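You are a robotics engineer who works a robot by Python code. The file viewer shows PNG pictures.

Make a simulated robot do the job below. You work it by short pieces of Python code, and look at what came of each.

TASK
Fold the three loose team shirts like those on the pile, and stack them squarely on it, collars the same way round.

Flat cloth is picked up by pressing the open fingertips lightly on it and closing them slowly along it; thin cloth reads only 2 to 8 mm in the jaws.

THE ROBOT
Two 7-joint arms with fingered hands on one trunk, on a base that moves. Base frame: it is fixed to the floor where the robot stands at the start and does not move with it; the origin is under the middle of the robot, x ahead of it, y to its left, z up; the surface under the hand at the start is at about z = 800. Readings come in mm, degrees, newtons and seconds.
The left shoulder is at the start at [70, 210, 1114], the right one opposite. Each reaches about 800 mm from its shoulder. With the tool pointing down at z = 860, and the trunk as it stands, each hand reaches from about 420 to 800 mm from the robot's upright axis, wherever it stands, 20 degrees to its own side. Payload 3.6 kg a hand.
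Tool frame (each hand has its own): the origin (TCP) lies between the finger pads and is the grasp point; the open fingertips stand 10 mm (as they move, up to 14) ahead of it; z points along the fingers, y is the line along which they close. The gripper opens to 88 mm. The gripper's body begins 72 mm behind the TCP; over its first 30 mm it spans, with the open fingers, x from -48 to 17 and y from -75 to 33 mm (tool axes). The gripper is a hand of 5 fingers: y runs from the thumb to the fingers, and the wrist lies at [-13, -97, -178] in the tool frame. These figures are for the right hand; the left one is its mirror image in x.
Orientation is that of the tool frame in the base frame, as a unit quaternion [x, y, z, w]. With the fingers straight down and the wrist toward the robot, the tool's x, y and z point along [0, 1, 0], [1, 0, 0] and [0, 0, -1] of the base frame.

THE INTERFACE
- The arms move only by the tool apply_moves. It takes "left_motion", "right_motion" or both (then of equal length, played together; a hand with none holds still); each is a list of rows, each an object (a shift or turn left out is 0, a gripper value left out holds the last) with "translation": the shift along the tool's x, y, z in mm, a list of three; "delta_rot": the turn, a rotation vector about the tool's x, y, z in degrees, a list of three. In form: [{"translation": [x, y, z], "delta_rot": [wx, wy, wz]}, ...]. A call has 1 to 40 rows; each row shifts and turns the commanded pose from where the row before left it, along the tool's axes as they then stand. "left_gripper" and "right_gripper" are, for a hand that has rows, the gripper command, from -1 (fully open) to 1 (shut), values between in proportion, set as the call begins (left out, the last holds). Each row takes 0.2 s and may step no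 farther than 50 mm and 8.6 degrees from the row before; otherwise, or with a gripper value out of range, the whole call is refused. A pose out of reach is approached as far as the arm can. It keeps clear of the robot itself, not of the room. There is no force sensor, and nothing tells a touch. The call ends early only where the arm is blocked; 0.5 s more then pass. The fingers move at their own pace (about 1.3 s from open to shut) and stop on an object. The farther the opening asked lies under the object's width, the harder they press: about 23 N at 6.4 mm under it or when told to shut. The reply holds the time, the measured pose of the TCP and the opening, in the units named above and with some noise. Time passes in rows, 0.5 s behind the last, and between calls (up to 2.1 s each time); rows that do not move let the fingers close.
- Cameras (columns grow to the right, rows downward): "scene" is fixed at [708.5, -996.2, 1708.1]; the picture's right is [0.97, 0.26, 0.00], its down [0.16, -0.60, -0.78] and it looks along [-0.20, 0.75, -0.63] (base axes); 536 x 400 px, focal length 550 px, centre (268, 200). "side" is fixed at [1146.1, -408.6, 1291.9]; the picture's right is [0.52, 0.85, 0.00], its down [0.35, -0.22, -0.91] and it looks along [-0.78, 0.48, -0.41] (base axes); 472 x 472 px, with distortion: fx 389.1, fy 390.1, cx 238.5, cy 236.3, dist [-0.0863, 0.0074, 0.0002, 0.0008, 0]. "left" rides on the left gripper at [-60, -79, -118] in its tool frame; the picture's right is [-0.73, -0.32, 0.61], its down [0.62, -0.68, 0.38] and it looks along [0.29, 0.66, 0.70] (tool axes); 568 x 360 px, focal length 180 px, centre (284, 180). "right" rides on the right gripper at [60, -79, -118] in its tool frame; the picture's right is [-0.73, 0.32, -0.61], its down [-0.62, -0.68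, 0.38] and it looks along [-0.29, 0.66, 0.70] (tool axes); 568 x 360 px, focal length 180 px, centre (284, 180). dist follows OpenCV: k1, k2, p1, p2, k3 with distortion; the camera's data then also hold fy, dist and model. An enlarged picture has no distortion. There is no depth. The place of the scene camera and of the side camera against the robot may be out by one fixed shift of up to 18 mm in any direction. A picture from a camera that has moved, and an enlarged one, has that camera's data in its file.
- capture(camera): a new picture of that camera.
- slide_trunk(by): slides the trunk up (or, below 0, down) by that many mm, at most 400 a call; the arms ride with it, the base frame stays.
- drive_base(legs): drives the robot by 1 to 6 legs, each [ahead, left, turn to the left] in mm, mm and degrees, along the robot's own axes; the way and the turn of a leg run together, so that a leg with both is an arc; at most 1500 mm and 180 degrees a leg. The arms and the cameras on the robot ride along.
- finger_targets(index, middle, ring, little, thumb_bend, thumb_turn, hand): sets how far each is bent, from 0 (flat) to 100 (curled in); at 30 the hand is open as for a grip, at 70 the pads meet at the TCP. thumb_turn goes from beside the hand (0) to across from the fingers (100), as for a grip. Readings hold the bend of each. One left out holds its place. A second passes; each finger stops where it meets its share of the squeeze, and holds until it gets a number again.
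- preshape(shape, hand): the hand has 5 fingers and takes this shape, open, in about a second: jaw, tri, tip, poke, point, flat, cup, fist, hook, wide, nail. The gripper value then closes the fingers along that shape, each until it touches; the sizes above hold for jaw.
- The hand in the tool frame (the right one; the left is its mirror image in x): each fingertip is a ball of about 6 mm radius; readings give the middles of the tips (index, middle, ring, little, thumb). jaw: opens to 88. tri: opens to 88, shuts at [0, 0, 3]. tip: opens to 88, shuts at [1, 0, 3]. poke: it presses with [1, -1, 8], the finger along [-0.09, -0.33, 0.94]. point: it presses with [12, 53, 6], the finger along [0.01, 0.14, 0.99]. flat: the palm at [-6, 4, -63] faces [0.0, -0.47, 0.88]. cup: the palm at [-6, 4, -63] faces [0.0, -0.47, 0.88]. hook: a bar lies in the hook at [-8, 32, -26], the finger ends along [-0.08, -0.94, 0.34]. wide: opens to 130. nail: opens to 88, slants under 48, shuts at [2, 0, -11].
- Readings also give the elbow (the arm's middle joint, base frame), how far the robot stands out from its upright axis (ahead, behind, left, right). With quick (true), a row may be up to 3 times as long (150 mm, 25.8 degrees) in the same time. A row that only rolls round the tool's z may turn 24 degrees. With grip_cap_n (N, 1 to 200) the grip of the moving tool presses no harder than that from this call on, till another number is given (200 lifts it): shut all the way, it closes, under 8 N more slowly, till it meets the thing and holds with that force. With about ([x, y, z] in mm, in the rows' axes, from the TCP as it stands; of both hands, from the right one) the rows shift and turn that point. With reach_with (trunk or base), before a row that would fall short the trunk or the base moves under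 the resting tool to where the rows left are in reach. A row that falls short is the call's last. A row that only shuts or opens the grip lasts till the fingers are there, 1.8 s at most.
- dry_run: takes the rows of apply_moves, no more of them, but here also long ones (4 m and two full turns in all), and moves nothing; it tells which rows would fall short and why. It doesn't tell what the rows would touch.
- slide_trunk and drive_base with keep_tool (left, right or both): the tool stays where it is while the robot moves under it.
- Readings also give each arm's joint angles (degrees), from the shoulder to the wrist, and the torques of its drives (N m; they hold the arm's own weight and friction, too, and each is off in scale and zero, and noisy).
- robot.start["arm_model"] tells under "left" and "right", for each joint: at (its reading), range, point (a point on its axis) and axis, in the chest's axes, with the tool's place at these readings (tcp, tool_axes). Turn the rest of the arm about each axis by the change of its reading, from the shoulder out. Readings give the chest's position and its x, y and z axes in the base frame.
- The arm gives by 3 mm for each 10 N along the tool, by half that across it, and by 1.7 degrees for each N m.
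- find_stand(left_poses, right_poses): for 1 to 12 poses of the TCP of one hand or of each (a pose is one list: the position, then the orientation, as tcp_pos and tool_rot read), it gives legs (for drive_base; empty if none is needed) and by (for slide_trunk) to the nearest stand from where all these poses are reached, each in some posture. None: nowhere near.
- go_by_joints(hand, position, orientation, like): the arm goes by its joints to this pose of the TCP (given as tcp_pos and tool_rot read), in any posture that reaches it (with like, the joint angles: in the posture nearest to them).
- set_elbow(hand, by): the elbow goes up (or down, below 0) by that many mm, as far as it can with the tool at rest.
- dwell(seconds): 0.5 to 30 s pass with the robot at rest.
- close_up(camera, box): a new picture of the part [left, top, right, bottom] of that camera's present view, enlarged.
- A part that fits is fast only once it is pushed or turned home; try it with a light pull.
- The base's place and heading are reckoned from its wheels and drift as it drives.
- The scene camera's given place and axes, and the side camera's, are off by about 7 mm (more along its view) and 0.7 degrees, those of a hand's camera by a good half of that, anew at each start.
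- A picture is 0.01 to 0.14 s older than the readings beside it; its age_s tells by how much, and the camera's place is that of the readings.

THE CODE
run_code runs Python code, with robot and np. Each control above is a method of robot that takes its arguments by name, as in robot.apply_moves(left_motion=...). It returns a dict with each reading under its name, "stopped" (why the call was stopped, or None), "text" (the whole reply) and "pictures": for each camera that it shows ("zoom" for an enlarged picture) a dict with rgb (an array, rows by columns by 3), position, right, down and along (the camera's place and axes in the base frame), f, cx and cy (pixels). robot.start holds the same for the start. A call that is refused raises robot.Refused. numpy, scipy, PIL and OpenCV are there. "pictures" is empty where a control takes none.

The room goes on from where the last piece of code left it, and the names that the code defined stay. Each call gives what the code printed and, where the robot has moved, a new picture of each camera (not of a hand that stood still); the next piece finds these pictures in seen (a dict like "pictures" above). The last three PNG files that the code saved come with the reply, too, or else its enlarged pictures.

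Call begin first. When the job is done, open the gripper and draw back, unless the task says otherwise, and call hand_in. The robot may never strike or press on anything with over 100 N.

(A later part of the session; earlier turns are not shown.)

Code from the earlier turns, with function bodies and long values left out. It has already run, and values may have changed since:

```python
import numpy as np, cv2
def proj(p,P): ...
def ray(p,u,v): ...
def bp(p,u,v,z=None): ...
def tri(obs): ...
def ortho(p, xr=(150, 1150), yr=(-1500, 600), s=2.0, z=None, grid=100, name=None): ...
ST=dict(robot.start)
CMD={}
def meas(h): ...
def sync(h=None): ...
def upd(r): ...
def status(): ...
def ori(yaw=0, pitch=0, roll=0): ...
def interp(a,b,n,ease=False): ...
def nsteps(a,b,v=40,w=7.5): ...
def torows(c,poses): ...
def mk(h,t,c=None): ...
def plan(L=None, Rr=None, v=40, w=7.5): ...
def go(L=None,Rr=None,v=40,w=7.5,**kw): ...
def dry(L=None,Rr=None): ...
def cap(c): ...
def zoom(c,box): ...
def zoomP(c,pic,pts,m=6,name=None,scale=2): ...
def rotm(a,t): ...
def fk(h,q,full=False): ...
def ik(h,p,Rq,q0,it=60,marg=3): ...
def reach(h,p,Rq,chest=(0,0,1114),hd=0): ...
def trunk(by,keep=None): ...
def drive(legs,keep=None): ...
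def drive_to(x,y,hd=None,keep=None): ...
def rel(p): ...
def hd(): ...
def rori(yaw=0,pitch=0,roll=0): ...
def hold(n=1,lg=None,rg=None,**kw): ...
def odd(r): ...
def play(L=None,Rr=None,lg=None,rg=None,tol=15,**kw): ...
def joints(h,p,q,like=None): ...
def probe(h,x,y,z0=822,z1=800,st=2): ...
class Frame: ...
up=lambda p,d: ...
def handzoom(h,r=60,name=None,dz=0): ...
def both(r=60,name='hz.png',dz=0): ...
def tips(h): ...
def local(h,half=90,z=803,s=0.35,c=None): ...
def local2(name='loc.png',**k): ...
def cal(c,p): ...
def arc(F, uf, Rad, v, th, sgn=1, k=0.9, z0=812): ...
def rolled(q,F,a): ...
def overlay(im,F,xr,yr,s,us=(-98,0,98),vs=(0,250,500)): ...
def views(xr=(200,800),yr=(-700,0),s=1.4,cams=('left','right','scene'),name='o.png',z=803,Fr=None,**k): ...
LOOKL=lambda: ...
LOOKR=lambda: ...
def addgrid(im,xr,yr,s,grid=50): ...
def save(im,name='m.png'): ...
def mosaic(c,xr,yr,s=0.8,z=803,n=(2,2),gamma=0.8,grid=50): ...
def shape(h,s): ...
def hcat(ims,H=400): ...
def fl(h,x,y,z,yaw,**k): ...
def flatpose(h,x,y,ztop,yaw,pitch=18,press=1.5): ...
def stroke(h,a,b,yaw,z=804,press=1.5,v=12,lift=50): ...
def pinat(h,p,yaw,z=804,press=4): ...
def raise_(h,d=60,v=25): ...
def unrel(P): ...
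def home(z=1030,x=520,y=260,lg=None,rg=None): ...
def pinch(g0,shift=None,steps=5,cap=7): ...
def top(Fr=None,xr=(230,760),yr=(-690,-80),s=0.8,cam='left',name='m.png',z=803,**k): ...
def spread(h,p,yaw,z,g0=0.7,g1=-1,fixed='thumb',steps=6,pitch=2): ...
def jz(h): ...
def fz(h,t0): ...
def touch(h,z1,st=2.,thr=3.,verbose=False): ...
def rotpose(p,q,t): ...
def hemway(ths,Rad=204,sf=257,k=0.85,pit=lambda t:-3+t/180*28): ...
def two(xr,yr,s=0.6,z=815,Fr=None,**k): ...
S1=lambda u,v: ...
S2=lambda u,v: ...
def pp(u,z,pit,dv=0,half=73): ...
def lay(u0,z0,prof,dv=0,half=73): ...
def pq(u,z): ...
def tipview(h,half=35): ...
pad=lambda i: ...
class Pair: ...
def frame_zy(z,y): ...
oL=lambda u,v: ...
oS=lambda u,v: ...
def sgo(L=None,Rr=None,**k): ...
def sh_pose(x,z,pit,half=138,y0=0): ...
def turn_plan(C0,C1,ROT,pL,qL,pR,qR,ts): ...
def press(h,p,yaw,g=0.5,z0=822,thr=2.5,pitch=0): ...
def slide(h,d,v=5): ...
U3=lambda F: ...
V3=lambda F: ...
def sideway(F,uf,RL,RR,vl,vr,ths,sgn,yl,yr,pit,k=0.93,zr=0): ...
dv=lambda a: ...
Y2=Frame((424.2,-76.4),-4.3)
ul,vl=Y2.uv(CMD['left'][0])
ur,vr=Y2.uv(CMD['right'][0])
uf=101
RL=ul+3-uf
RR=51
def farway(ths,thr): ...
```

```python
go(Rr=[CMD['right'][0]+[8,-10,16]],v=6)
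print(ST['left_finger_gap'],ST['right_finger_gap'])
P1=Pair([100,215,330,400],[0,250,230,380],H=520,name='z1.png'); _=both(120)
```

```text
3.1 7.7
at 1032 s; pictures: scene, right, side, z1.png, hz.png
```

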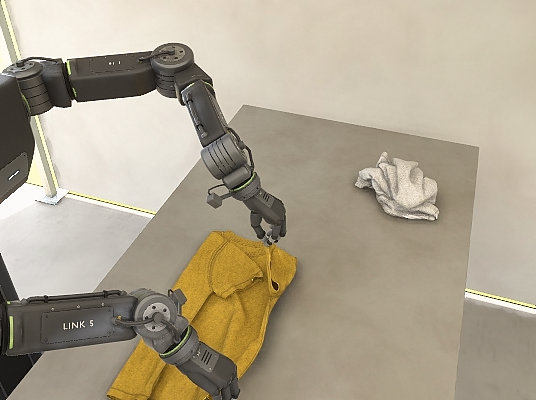

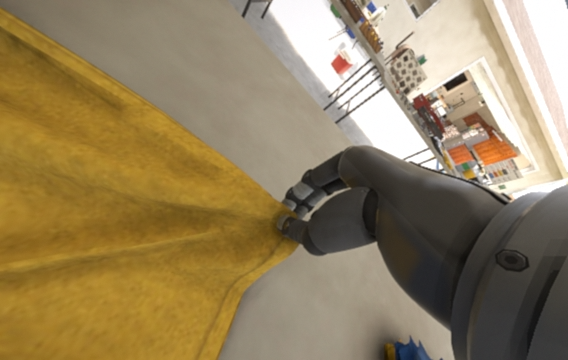

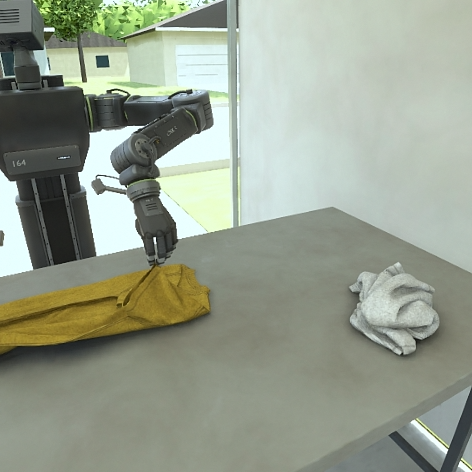

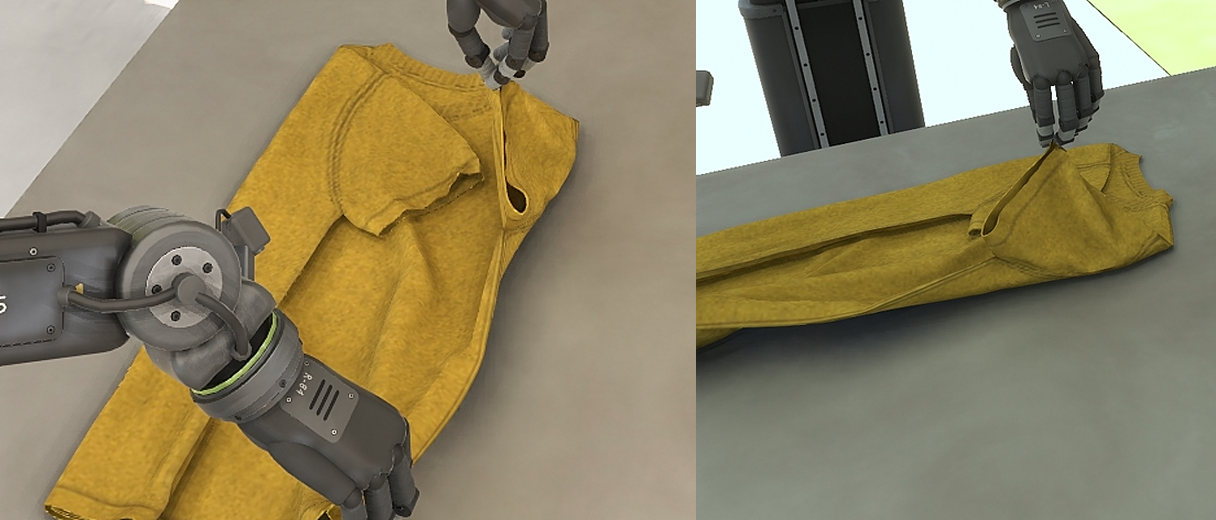

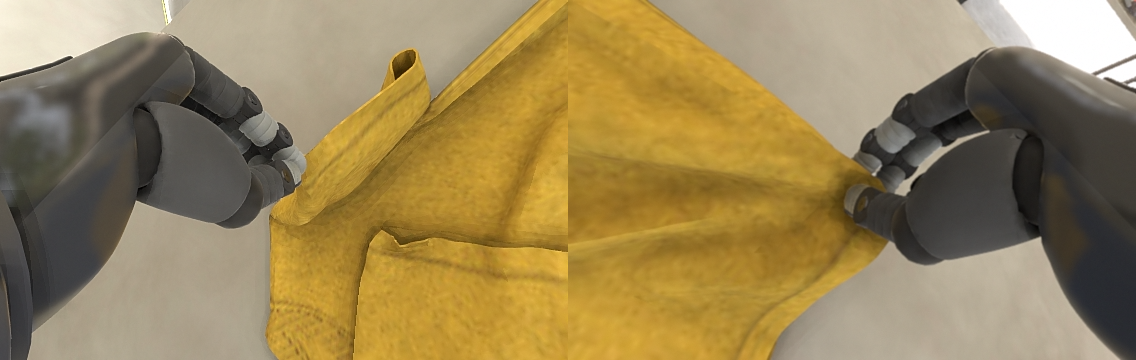

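```python
RR=58; vr=454
L=[(arc(Y2,uf,RL,vl-2,t,sgn=-1,k=0.93),ori(Y2.ang-17*np.cos(np.radians(t)),-4)) for t in [115,130,145]]
Rr=[(up(arc(Y2,uf,RR,vr,t,sgn=-1,k=0.93),8*t/180),ori(Y2.ang,0)) for t in [112,128,145]]
sgo(L,Rr,v=15)
print(ST['left_finger_gap'],ST['right_finger_gap'])
P1=Pair([100,215,330,400],[0,250,230,380],H=520,name='z1.png'); _=both(120)
```

```text
3.1 7.7
at 1035 s; pictures: scene, right, left, side, z1.png, hz.png
```

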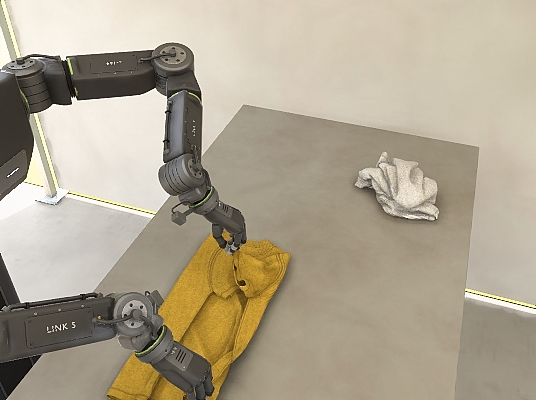

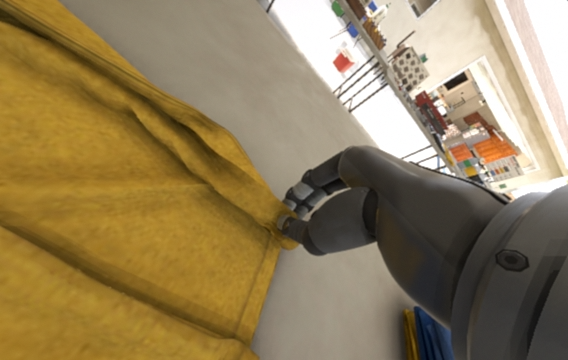

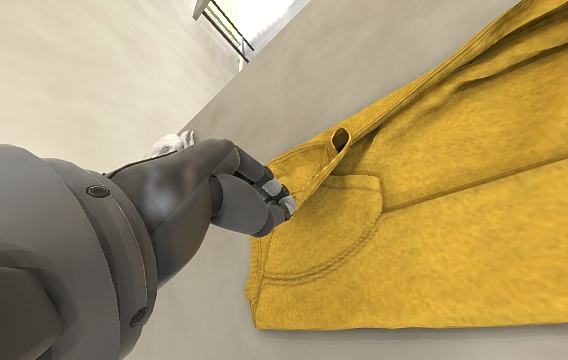

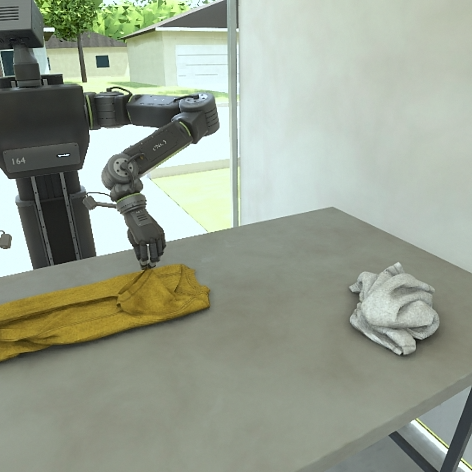

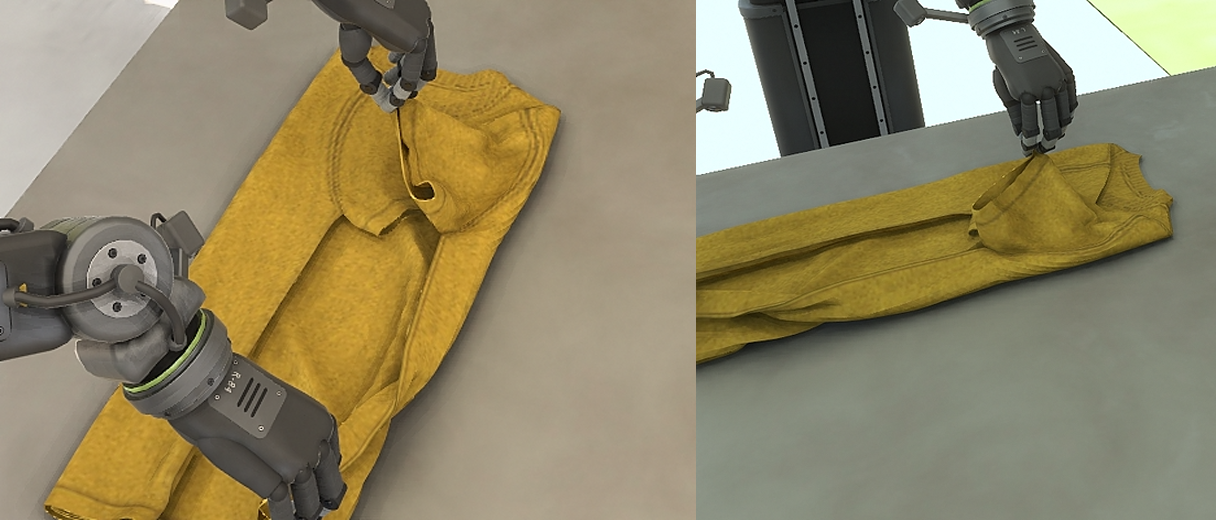

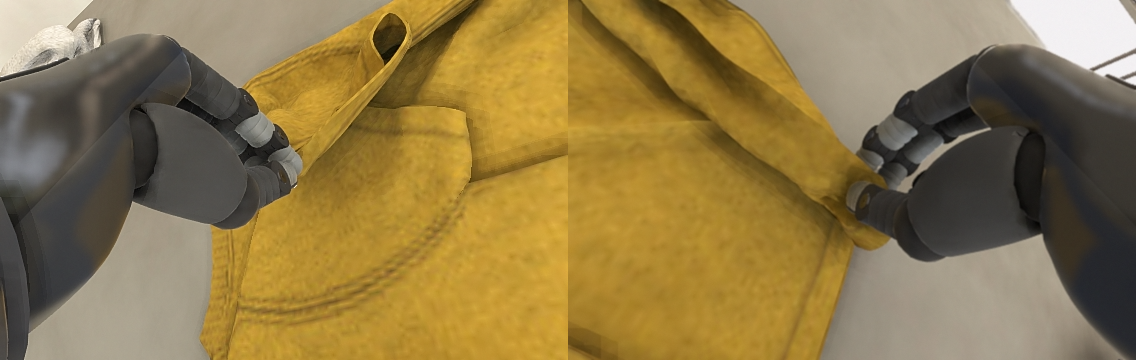

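```python
L=[(Y2.p(uf-RL+4,vl-4,858),ori(Y2.ang+16,-4)),(Y2.p(uf-RL-4,vl-5,838),ori(Y2.ang+17,-4))]
Rr=[(Y2.p(uf-RR+4,vr,836),ori(Y2.ang,0)),(Y2.p(uf-RR,vr+2,827),ori(Y2.ang,0))]
sgo(L,Rr,v=12)
print(ST['left_finger_gap'],ST['right_finger_gap'])
views((250,620),(-600,-40),s=0.8,cams=('scene','side'),z=806,Fr=Y2,us=(-98,0,98),vs=(0,257,480)); _=both(120)
```

```text
3.1 7.7
at 1036 s; pictures: scene, right, left, side, o.png, hz.png
```

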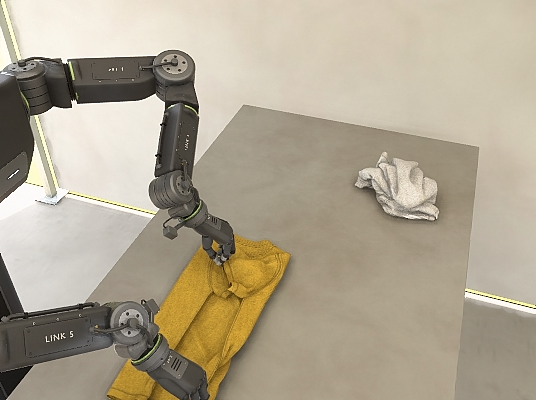

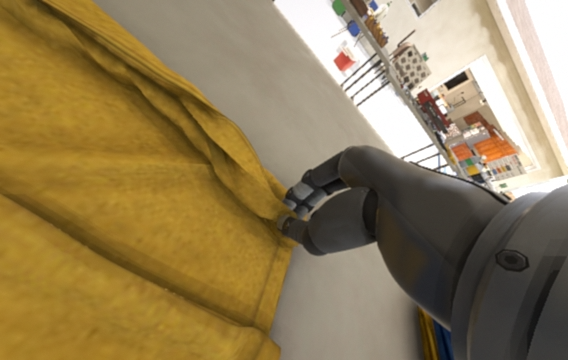

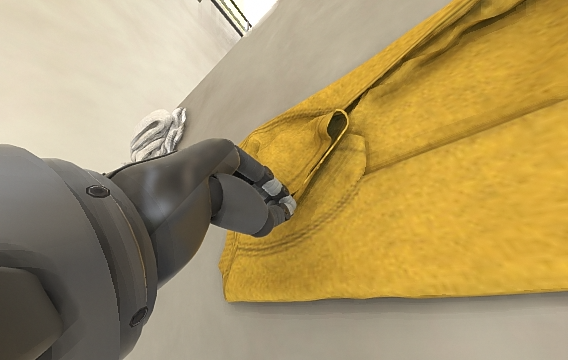

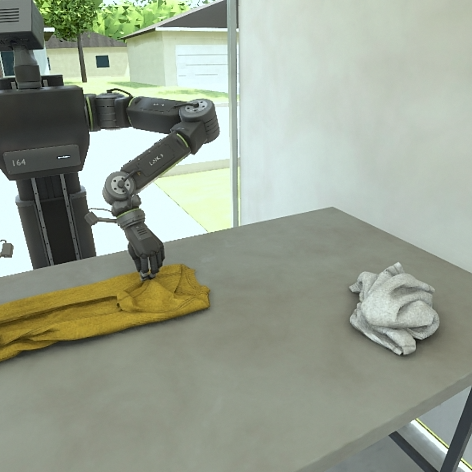

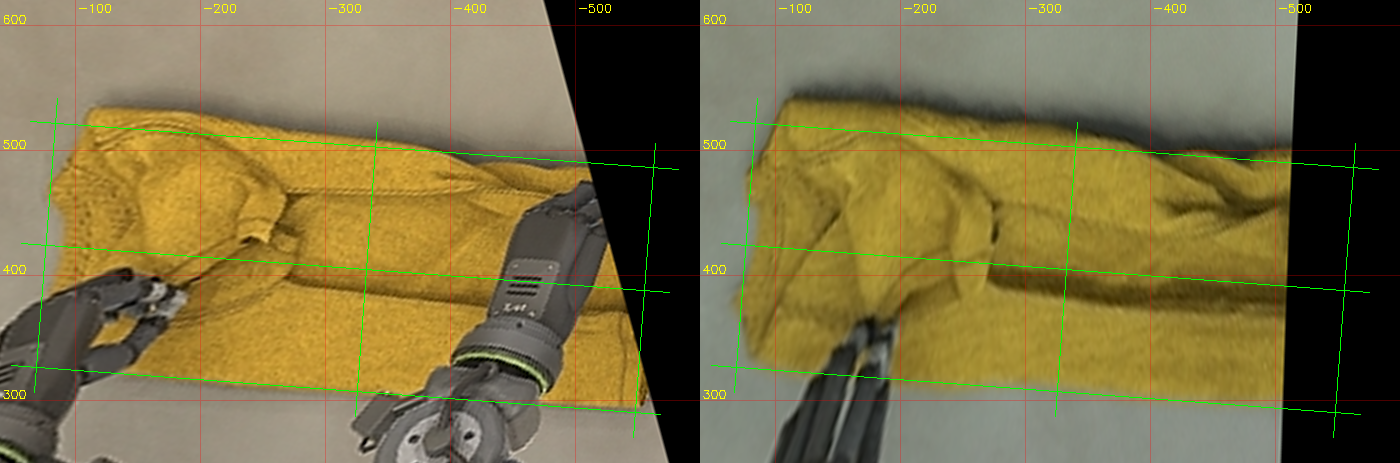

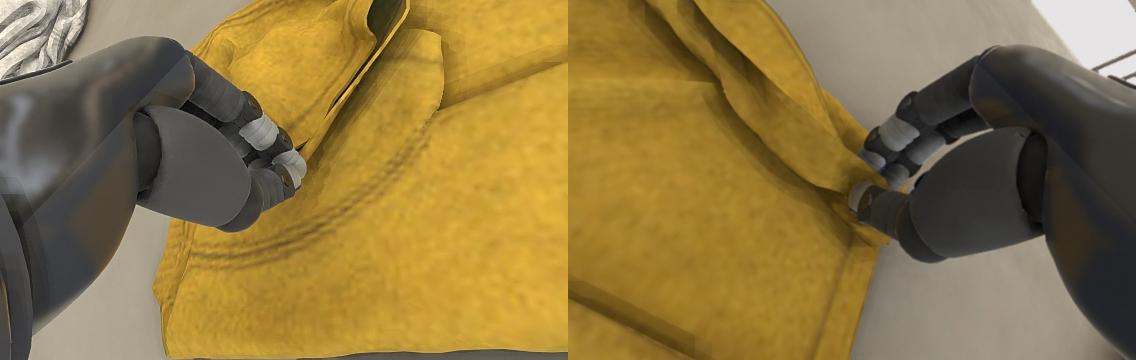

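```python
go(L=[Y2.p(uf-RL-28,vl-6,834)],v=8)
hold(4,lg=0.4,rg=0.3)
go(L=[Y2.p(uf-RL-40,vl-6,833),Y2.p(uf-RL-62,vl-6,833)],Rr=[Y2.p(uf-RR-12,vr,822),Y2.p(uf-RR-56,vr,821)],v=12)
go(L=[up(CMD['left'][0],70)],Rr=[up(CMD['right'][0],70)])
home(z=1010,x=520,y=270)
two((230,620),(-620,-30),s=0.8,z=806,Fr=Y2,us=(-98,0,98),vs=(0,257,480))
P1=Pair([100,215,330,400],[0,250,230,380],H=520,name='z1.png')
```

```text
at 1044 s; pictures: scene, right, left, side, m.png, z1.png
```

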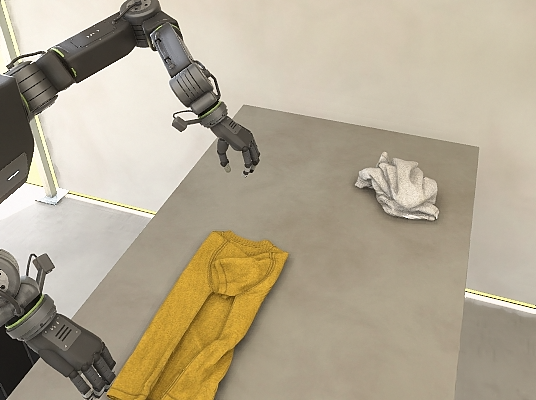

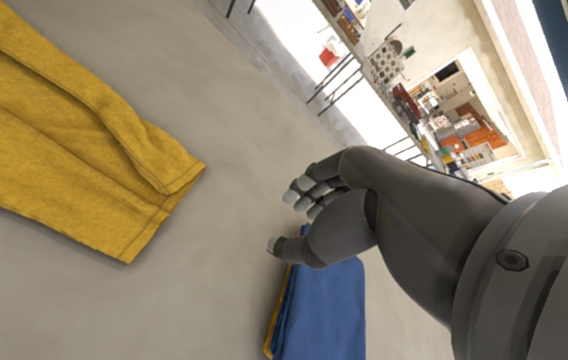

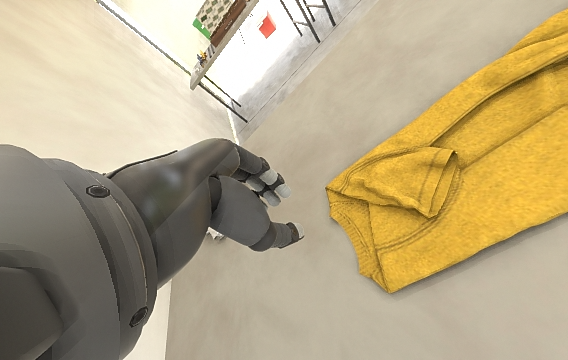

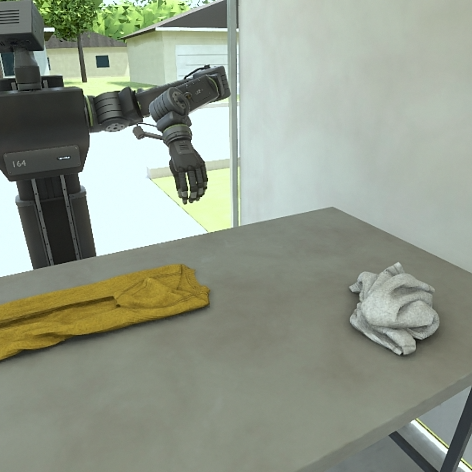

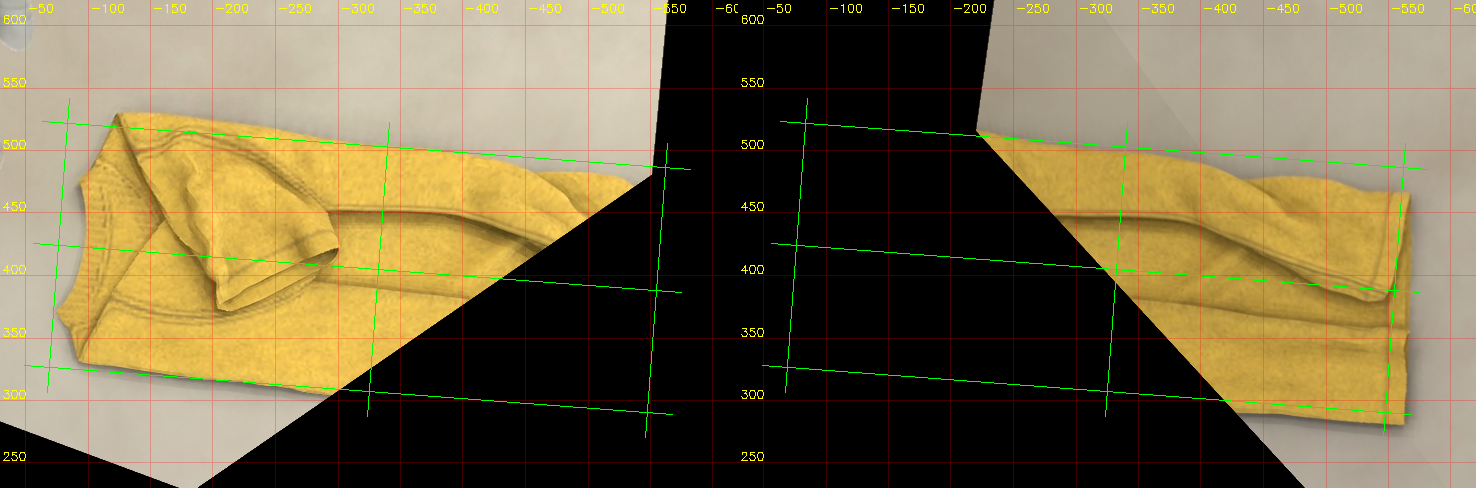

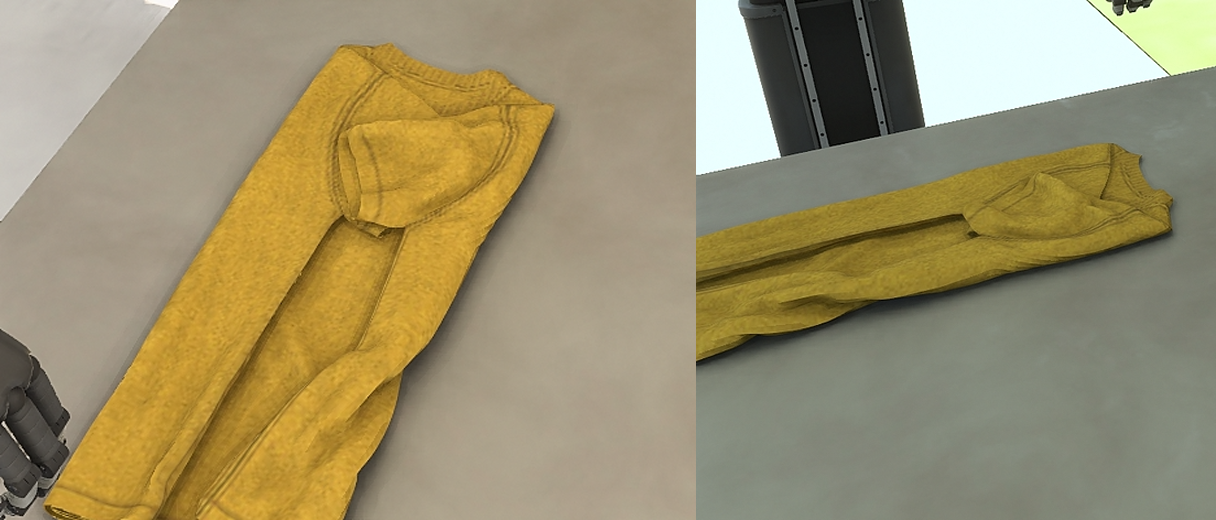

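```python
press('left',(465,-300),-20,g=0.3,z0=824,thr=4.0)
press('right',(418,-512),10,g=0.7,z0=826,thr=1.5)
slide('right',(12,-24),v=5)
go(L=[up(CMD['left'][0],60)],Rr=[up(CMD['right'][0],60)],v=20)
home(z=1010,x=520,y=270)
two((230,620),(-620,-30),s=0.8,z=806,Fr=Y2,us=(-98,0,98),vs=(0,257,480))
P1=Pair([100,215,330,400],[0,250,230,380],H=520,name='z1.png')
```

```text
left touch [(820, 0.3), (818, 0.4), (816, 1.8), (814, 2.3), (812, 4.5)]
right touch [(822, -0.9), (820, 0.3), (818, 0.7), (816, 0.5), (814, 1.0), (812, 1.8)]
at 1064 s; pictures: scene, right, left, side, m.png, z1.png
```

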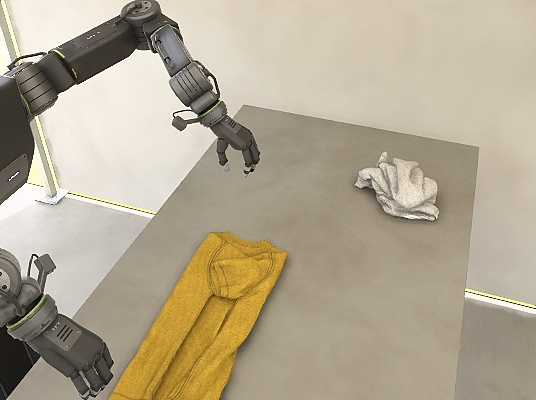

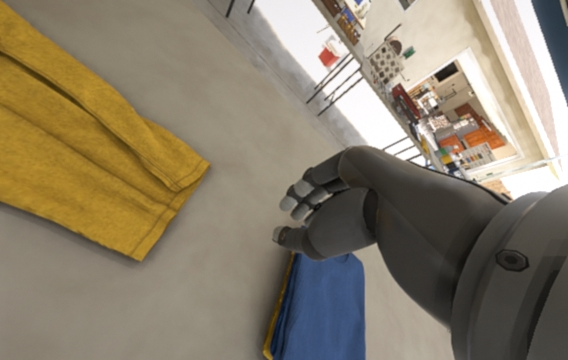

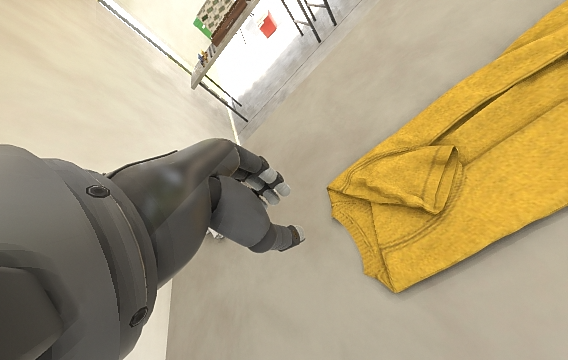

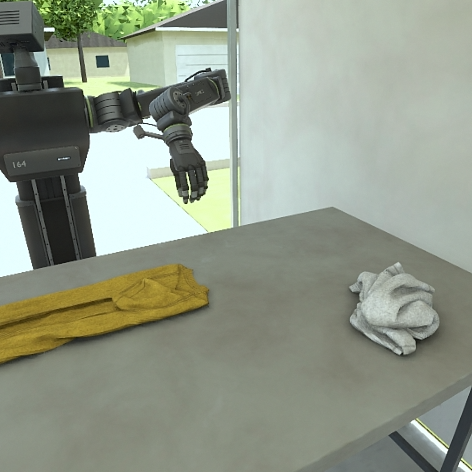

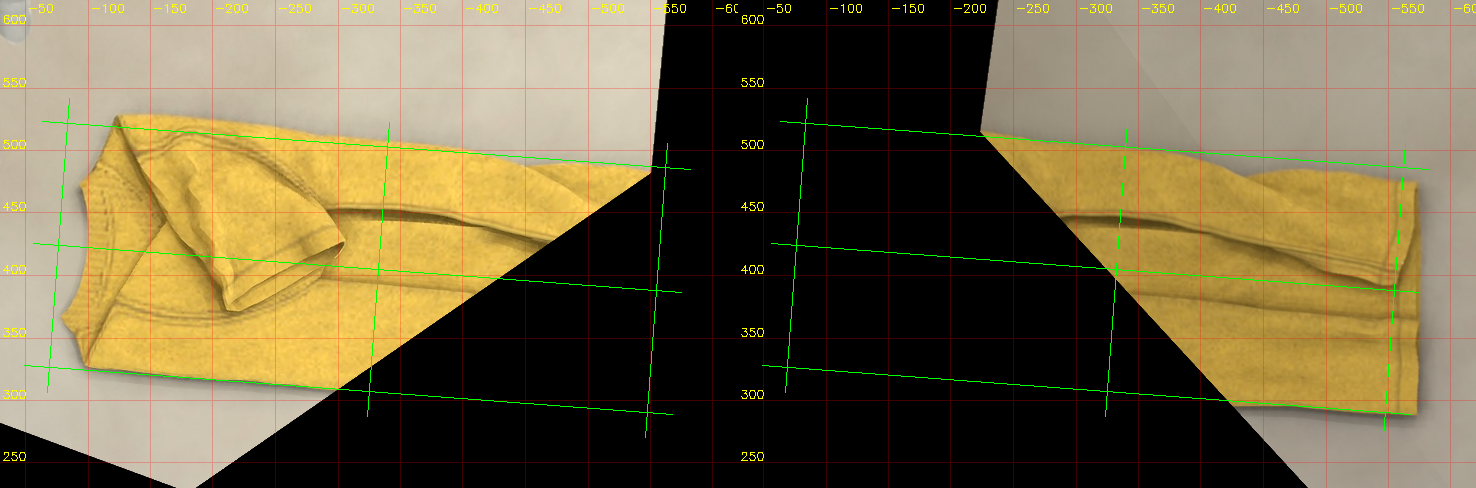

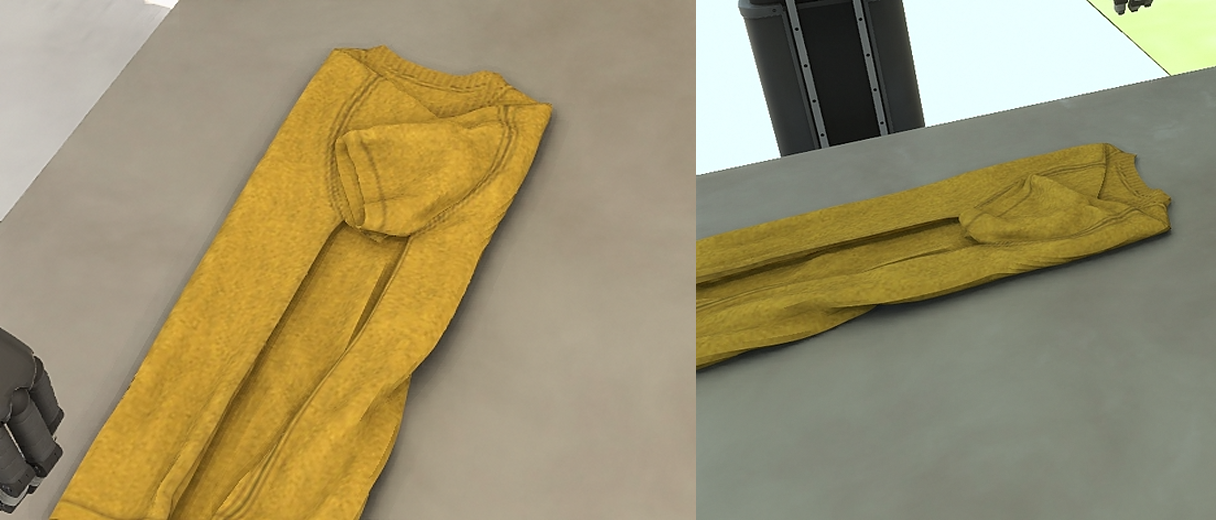

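```python
drive_to(-75,-360); trunk(1170-ST['chest_pos'][2] if 'chest_pos' in ST else 20)
status()
pL=Y2.p(-5,125,816); pR=Y2.p(0,385,812); qL=ori(-96,0); qR=ori(-48,0)
C0=Y2.p(0,248,814); C1=np.array([445,-420,814.])
L,Rr=turn_plan(C0,C1,90,pL,qL,pR,qR,np.linspace(0,1,10))
L=[(up(pL,100),qL)]+L; Rr=[(up(pR,100),qR)]+Rr
print(dry(L,Rr)['text'][:600])
```

```text
left [ 470.7 -149.3 1029.6] err [0. 0. 0.] rot err 0.0 gap 30.1 J [120.6, 65.5, -118.0, 117.6, 69.8, -61.7, 57.7]
right [ 409.3 -685.  1030.8] err [0. 0. 0.] rot err 0.0 gap 12.5 J [105.5, 68.3, -99.7, 117.8, 67.7, -68.2, 54.6]
t 1066.3 base [-77.1, -357.4, -6.4] chest [-73.7, -359.5, 1164.2]
every row is in reach
left fingertips at the last pose, as now bent (base frame): [[343.0, -423.0, 813.0], [345.0, -409.0, 814.0], [347.0, -396.0, 816.0], [350.0, -384.0, 827.0], [301.0, -414.0, 814.0]]
right fingertips at the last pose, as now bent (base frame): [[589.0, -418.0, 810.0], [598.0, -428.0, 810.0], [608.0, -438.0, 813.0], [618.0, -446.0, 823.0], [573.0, -438.0, 810.0]]
at 1066 s; pictures: scene, right, left, side
```

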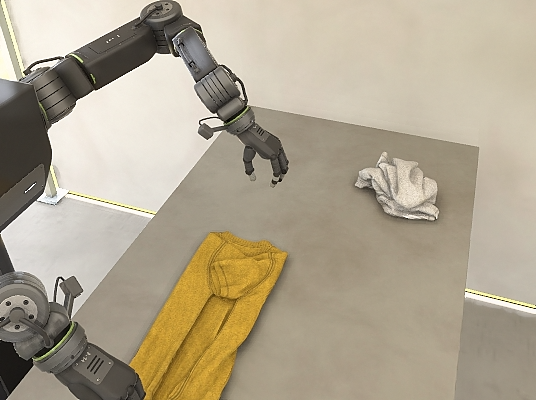

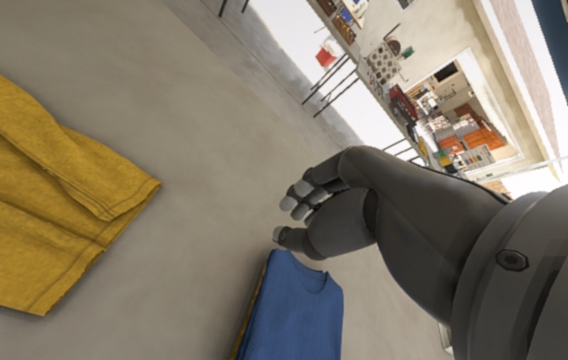

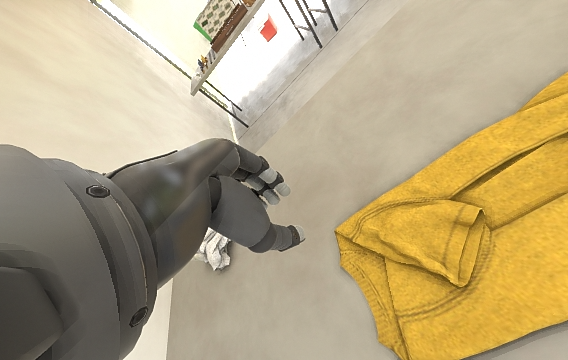

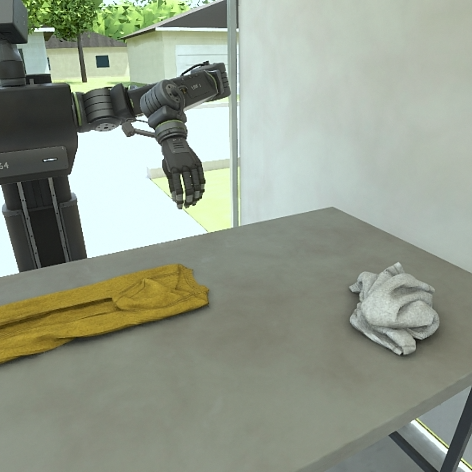

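```python
press('left',pL[:2],-96,g=-0.6,z0=836,thr=4.0)
press('right',pR[:2],-48,g=-0.8,z0=826,thr=4.0)
pL,qL=CMD['left']; pR,qR=CMD['right']
L,Rr=turn_plan(C0,C1,90,pL,qL,pR,qR,np.linspace(0,1,31)[1:])
play(L,Rr)
go(L=[up(CMD['left'][0],70)],Rr=[up(CMD['right'][0],70)],v=20)
go(L=[(rel([450,100,950]),rori(0))],Rr=[(rel([620,-260,950]),rori(10))])
home(z=1020,x=500,y=270)
two((130,760),(-680,-160),s=0.8,z=808)
```

```text
left touch [(832, 0.0), (830, 0.3), (828, 0.2), (826, 0.9), (824, -0.1), (822, -0.3), (820, 0.4), (818, -0.2), (816, 0.8), (814, 2.1), (812, 2.9), (810, 7.0)]
right touch [(822, 1.5), (820, -0.1), (818, 2.1), (816, 2.4), (814, 1.9), (812, 2.8), (810, 5.2)]
at 1101 s; pictures: scene, right, left, side, m.png
```

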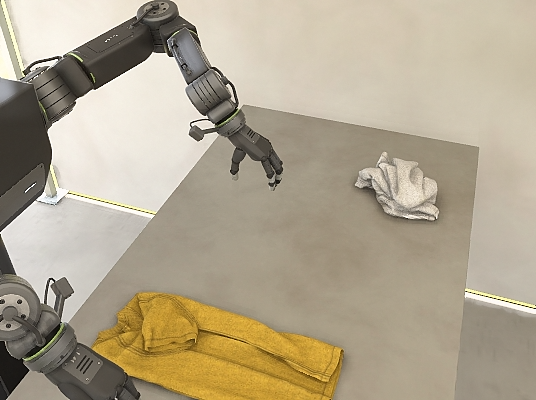

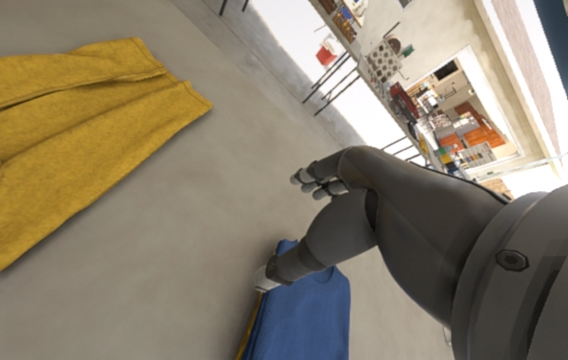

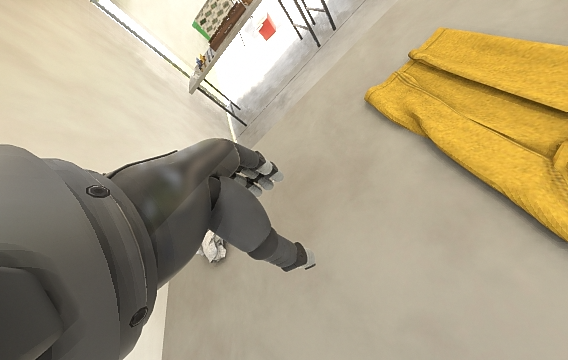

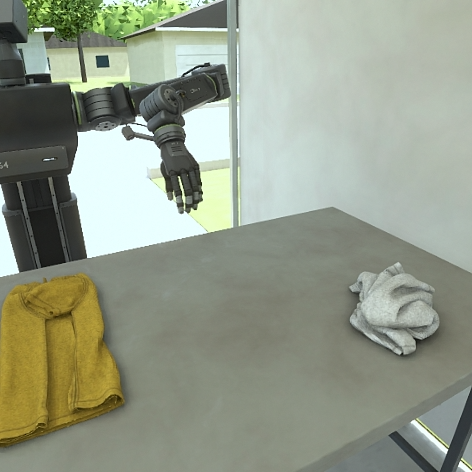

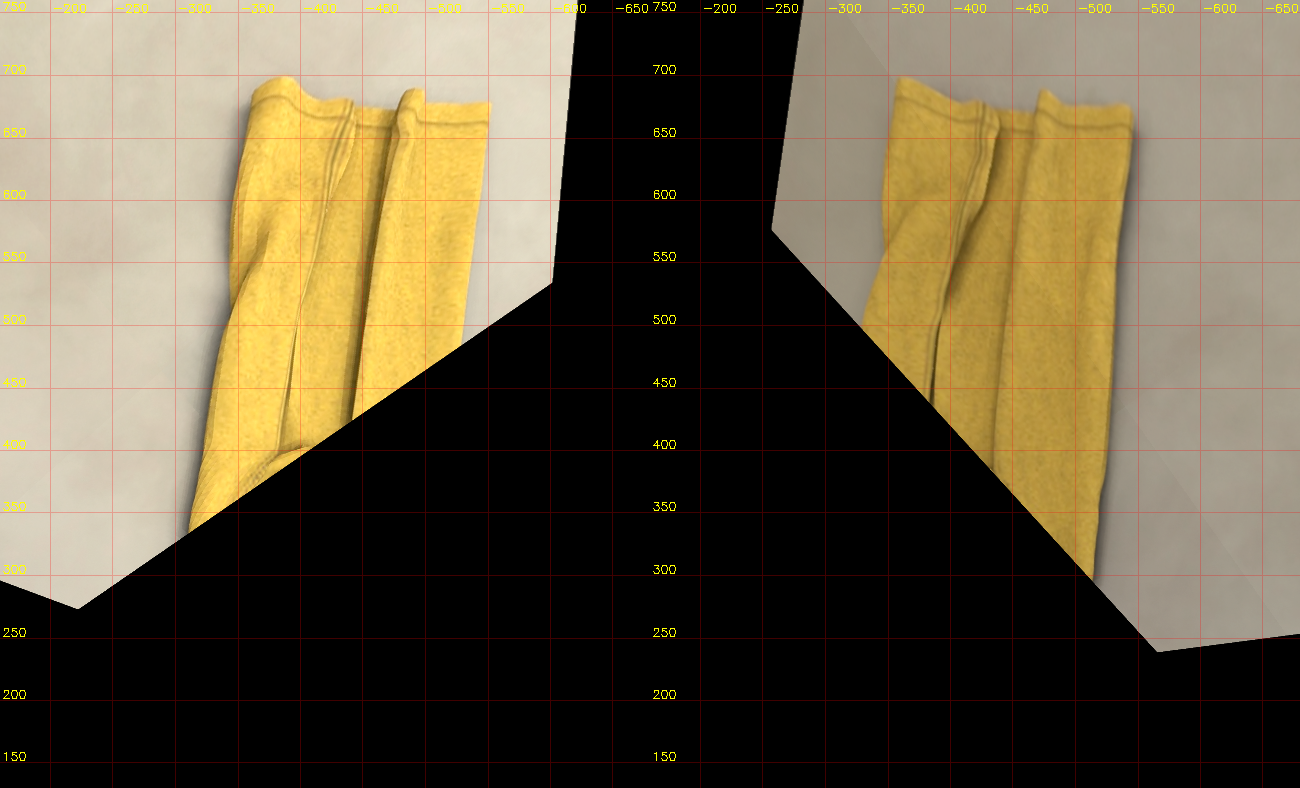

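```python
drive_to(-230,-420)
home(z=1030,x=480,y=230)
two((130,760),(-640,-220),s=0.75,z=808)
P1=Pair([70,270,230,400],[0,260,130,360],H=520,name='z1.png')
```

```text
at 1104 s; pictures: scene, right, left, side, m.png, z1.png
```

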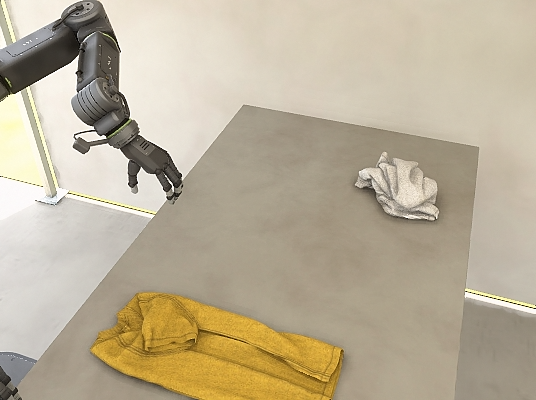

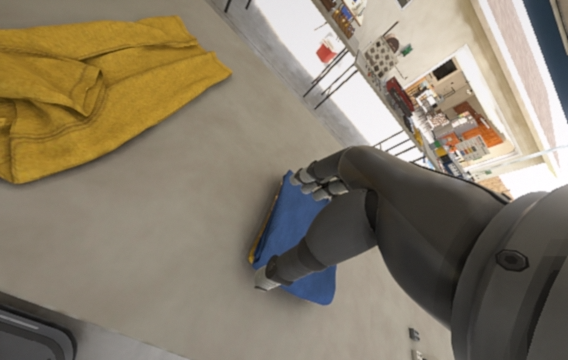

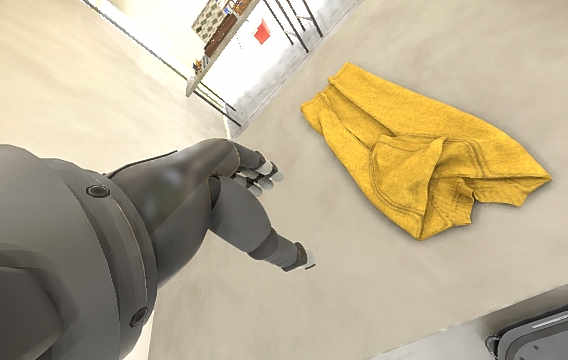

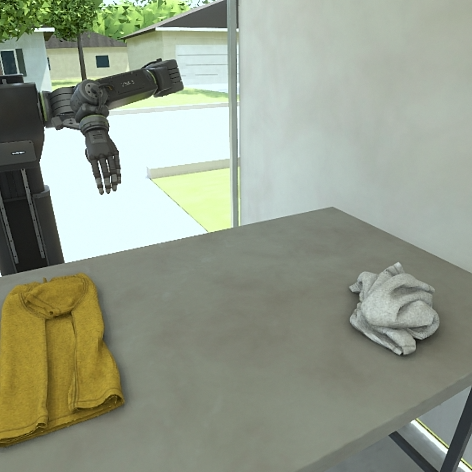

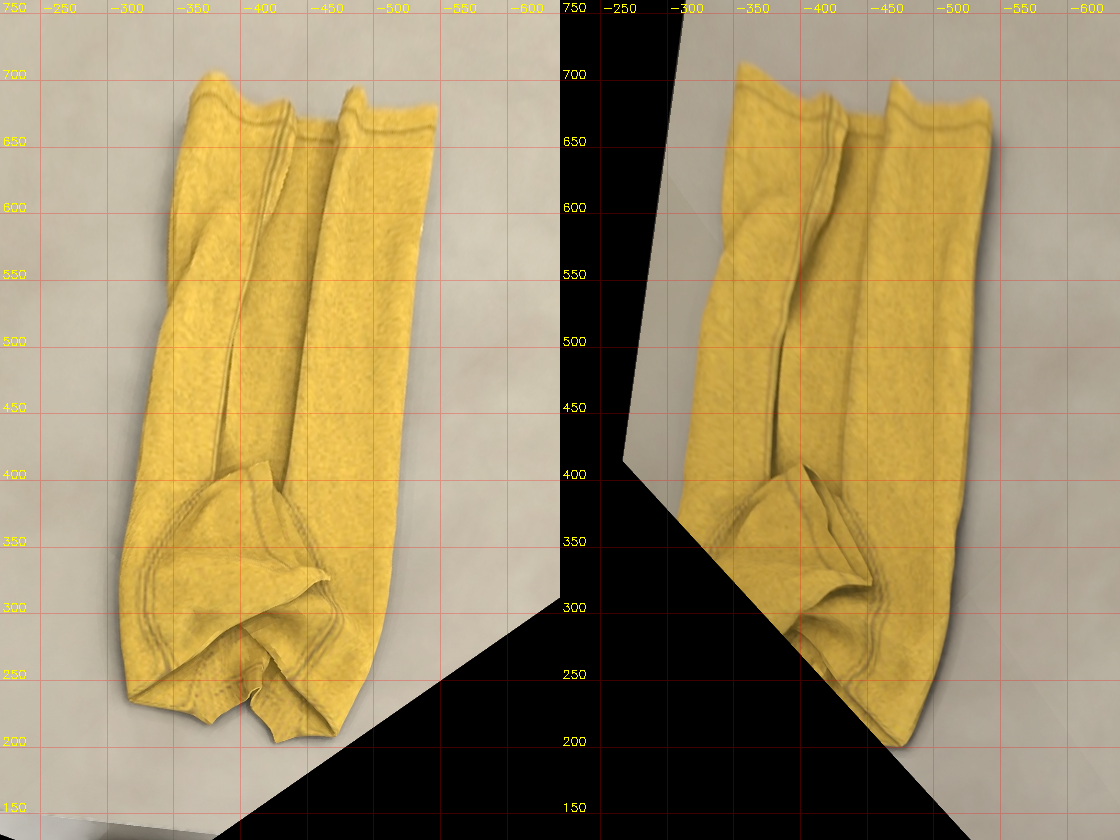

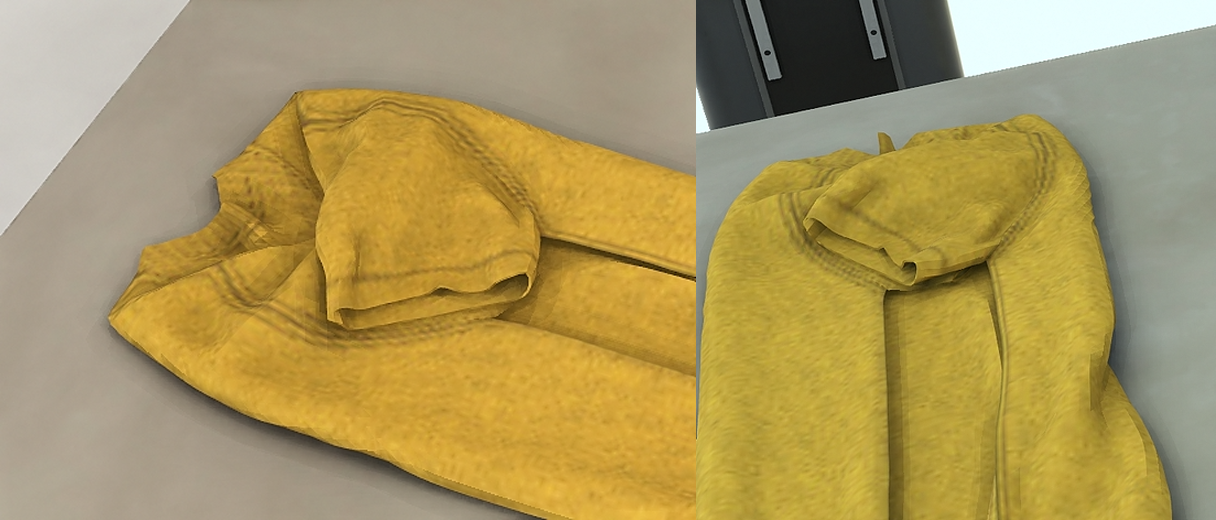

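```python
press('left',(252,-332),-28,g=0.9,z0=830,thr=2.5)
press('right',(236,-462),18,g=0.9,z0=830,thr=2.5)
go(L=[CMD['left'][0]+[0,8,0]],Rr=[CMD['right'][0]+[4,-36,0]],v=5)
go(L=[up(CMD['left'][0],60)],Rr=[up(CMD['right'][0],60)],v=20)
home(z=1030,x=480,y=230)
two((130,760),(-640,-220),s=0.75,z=808)
P1=Pair([70,270,230,400],[0,260,130,360],H=520,name='z1.png')
```

```text
left touch [(826, -0.0), (824, 0.2), (822, -0.2), (820, -0.2), (818, -0.0), (816, 0.5), (814, 0.2), (812, 2.2), (810, 6.7)]
right touch [(826, -0.3), (824, 0.4), (822, -0.2), (820, -0.2), (818, 0.1), (816, 0.0), (814, 0.2), (812, 2.1), (810, 4.7)]
at 1128 s; pictures: scene, right, left, side, m.png, z1.png
```

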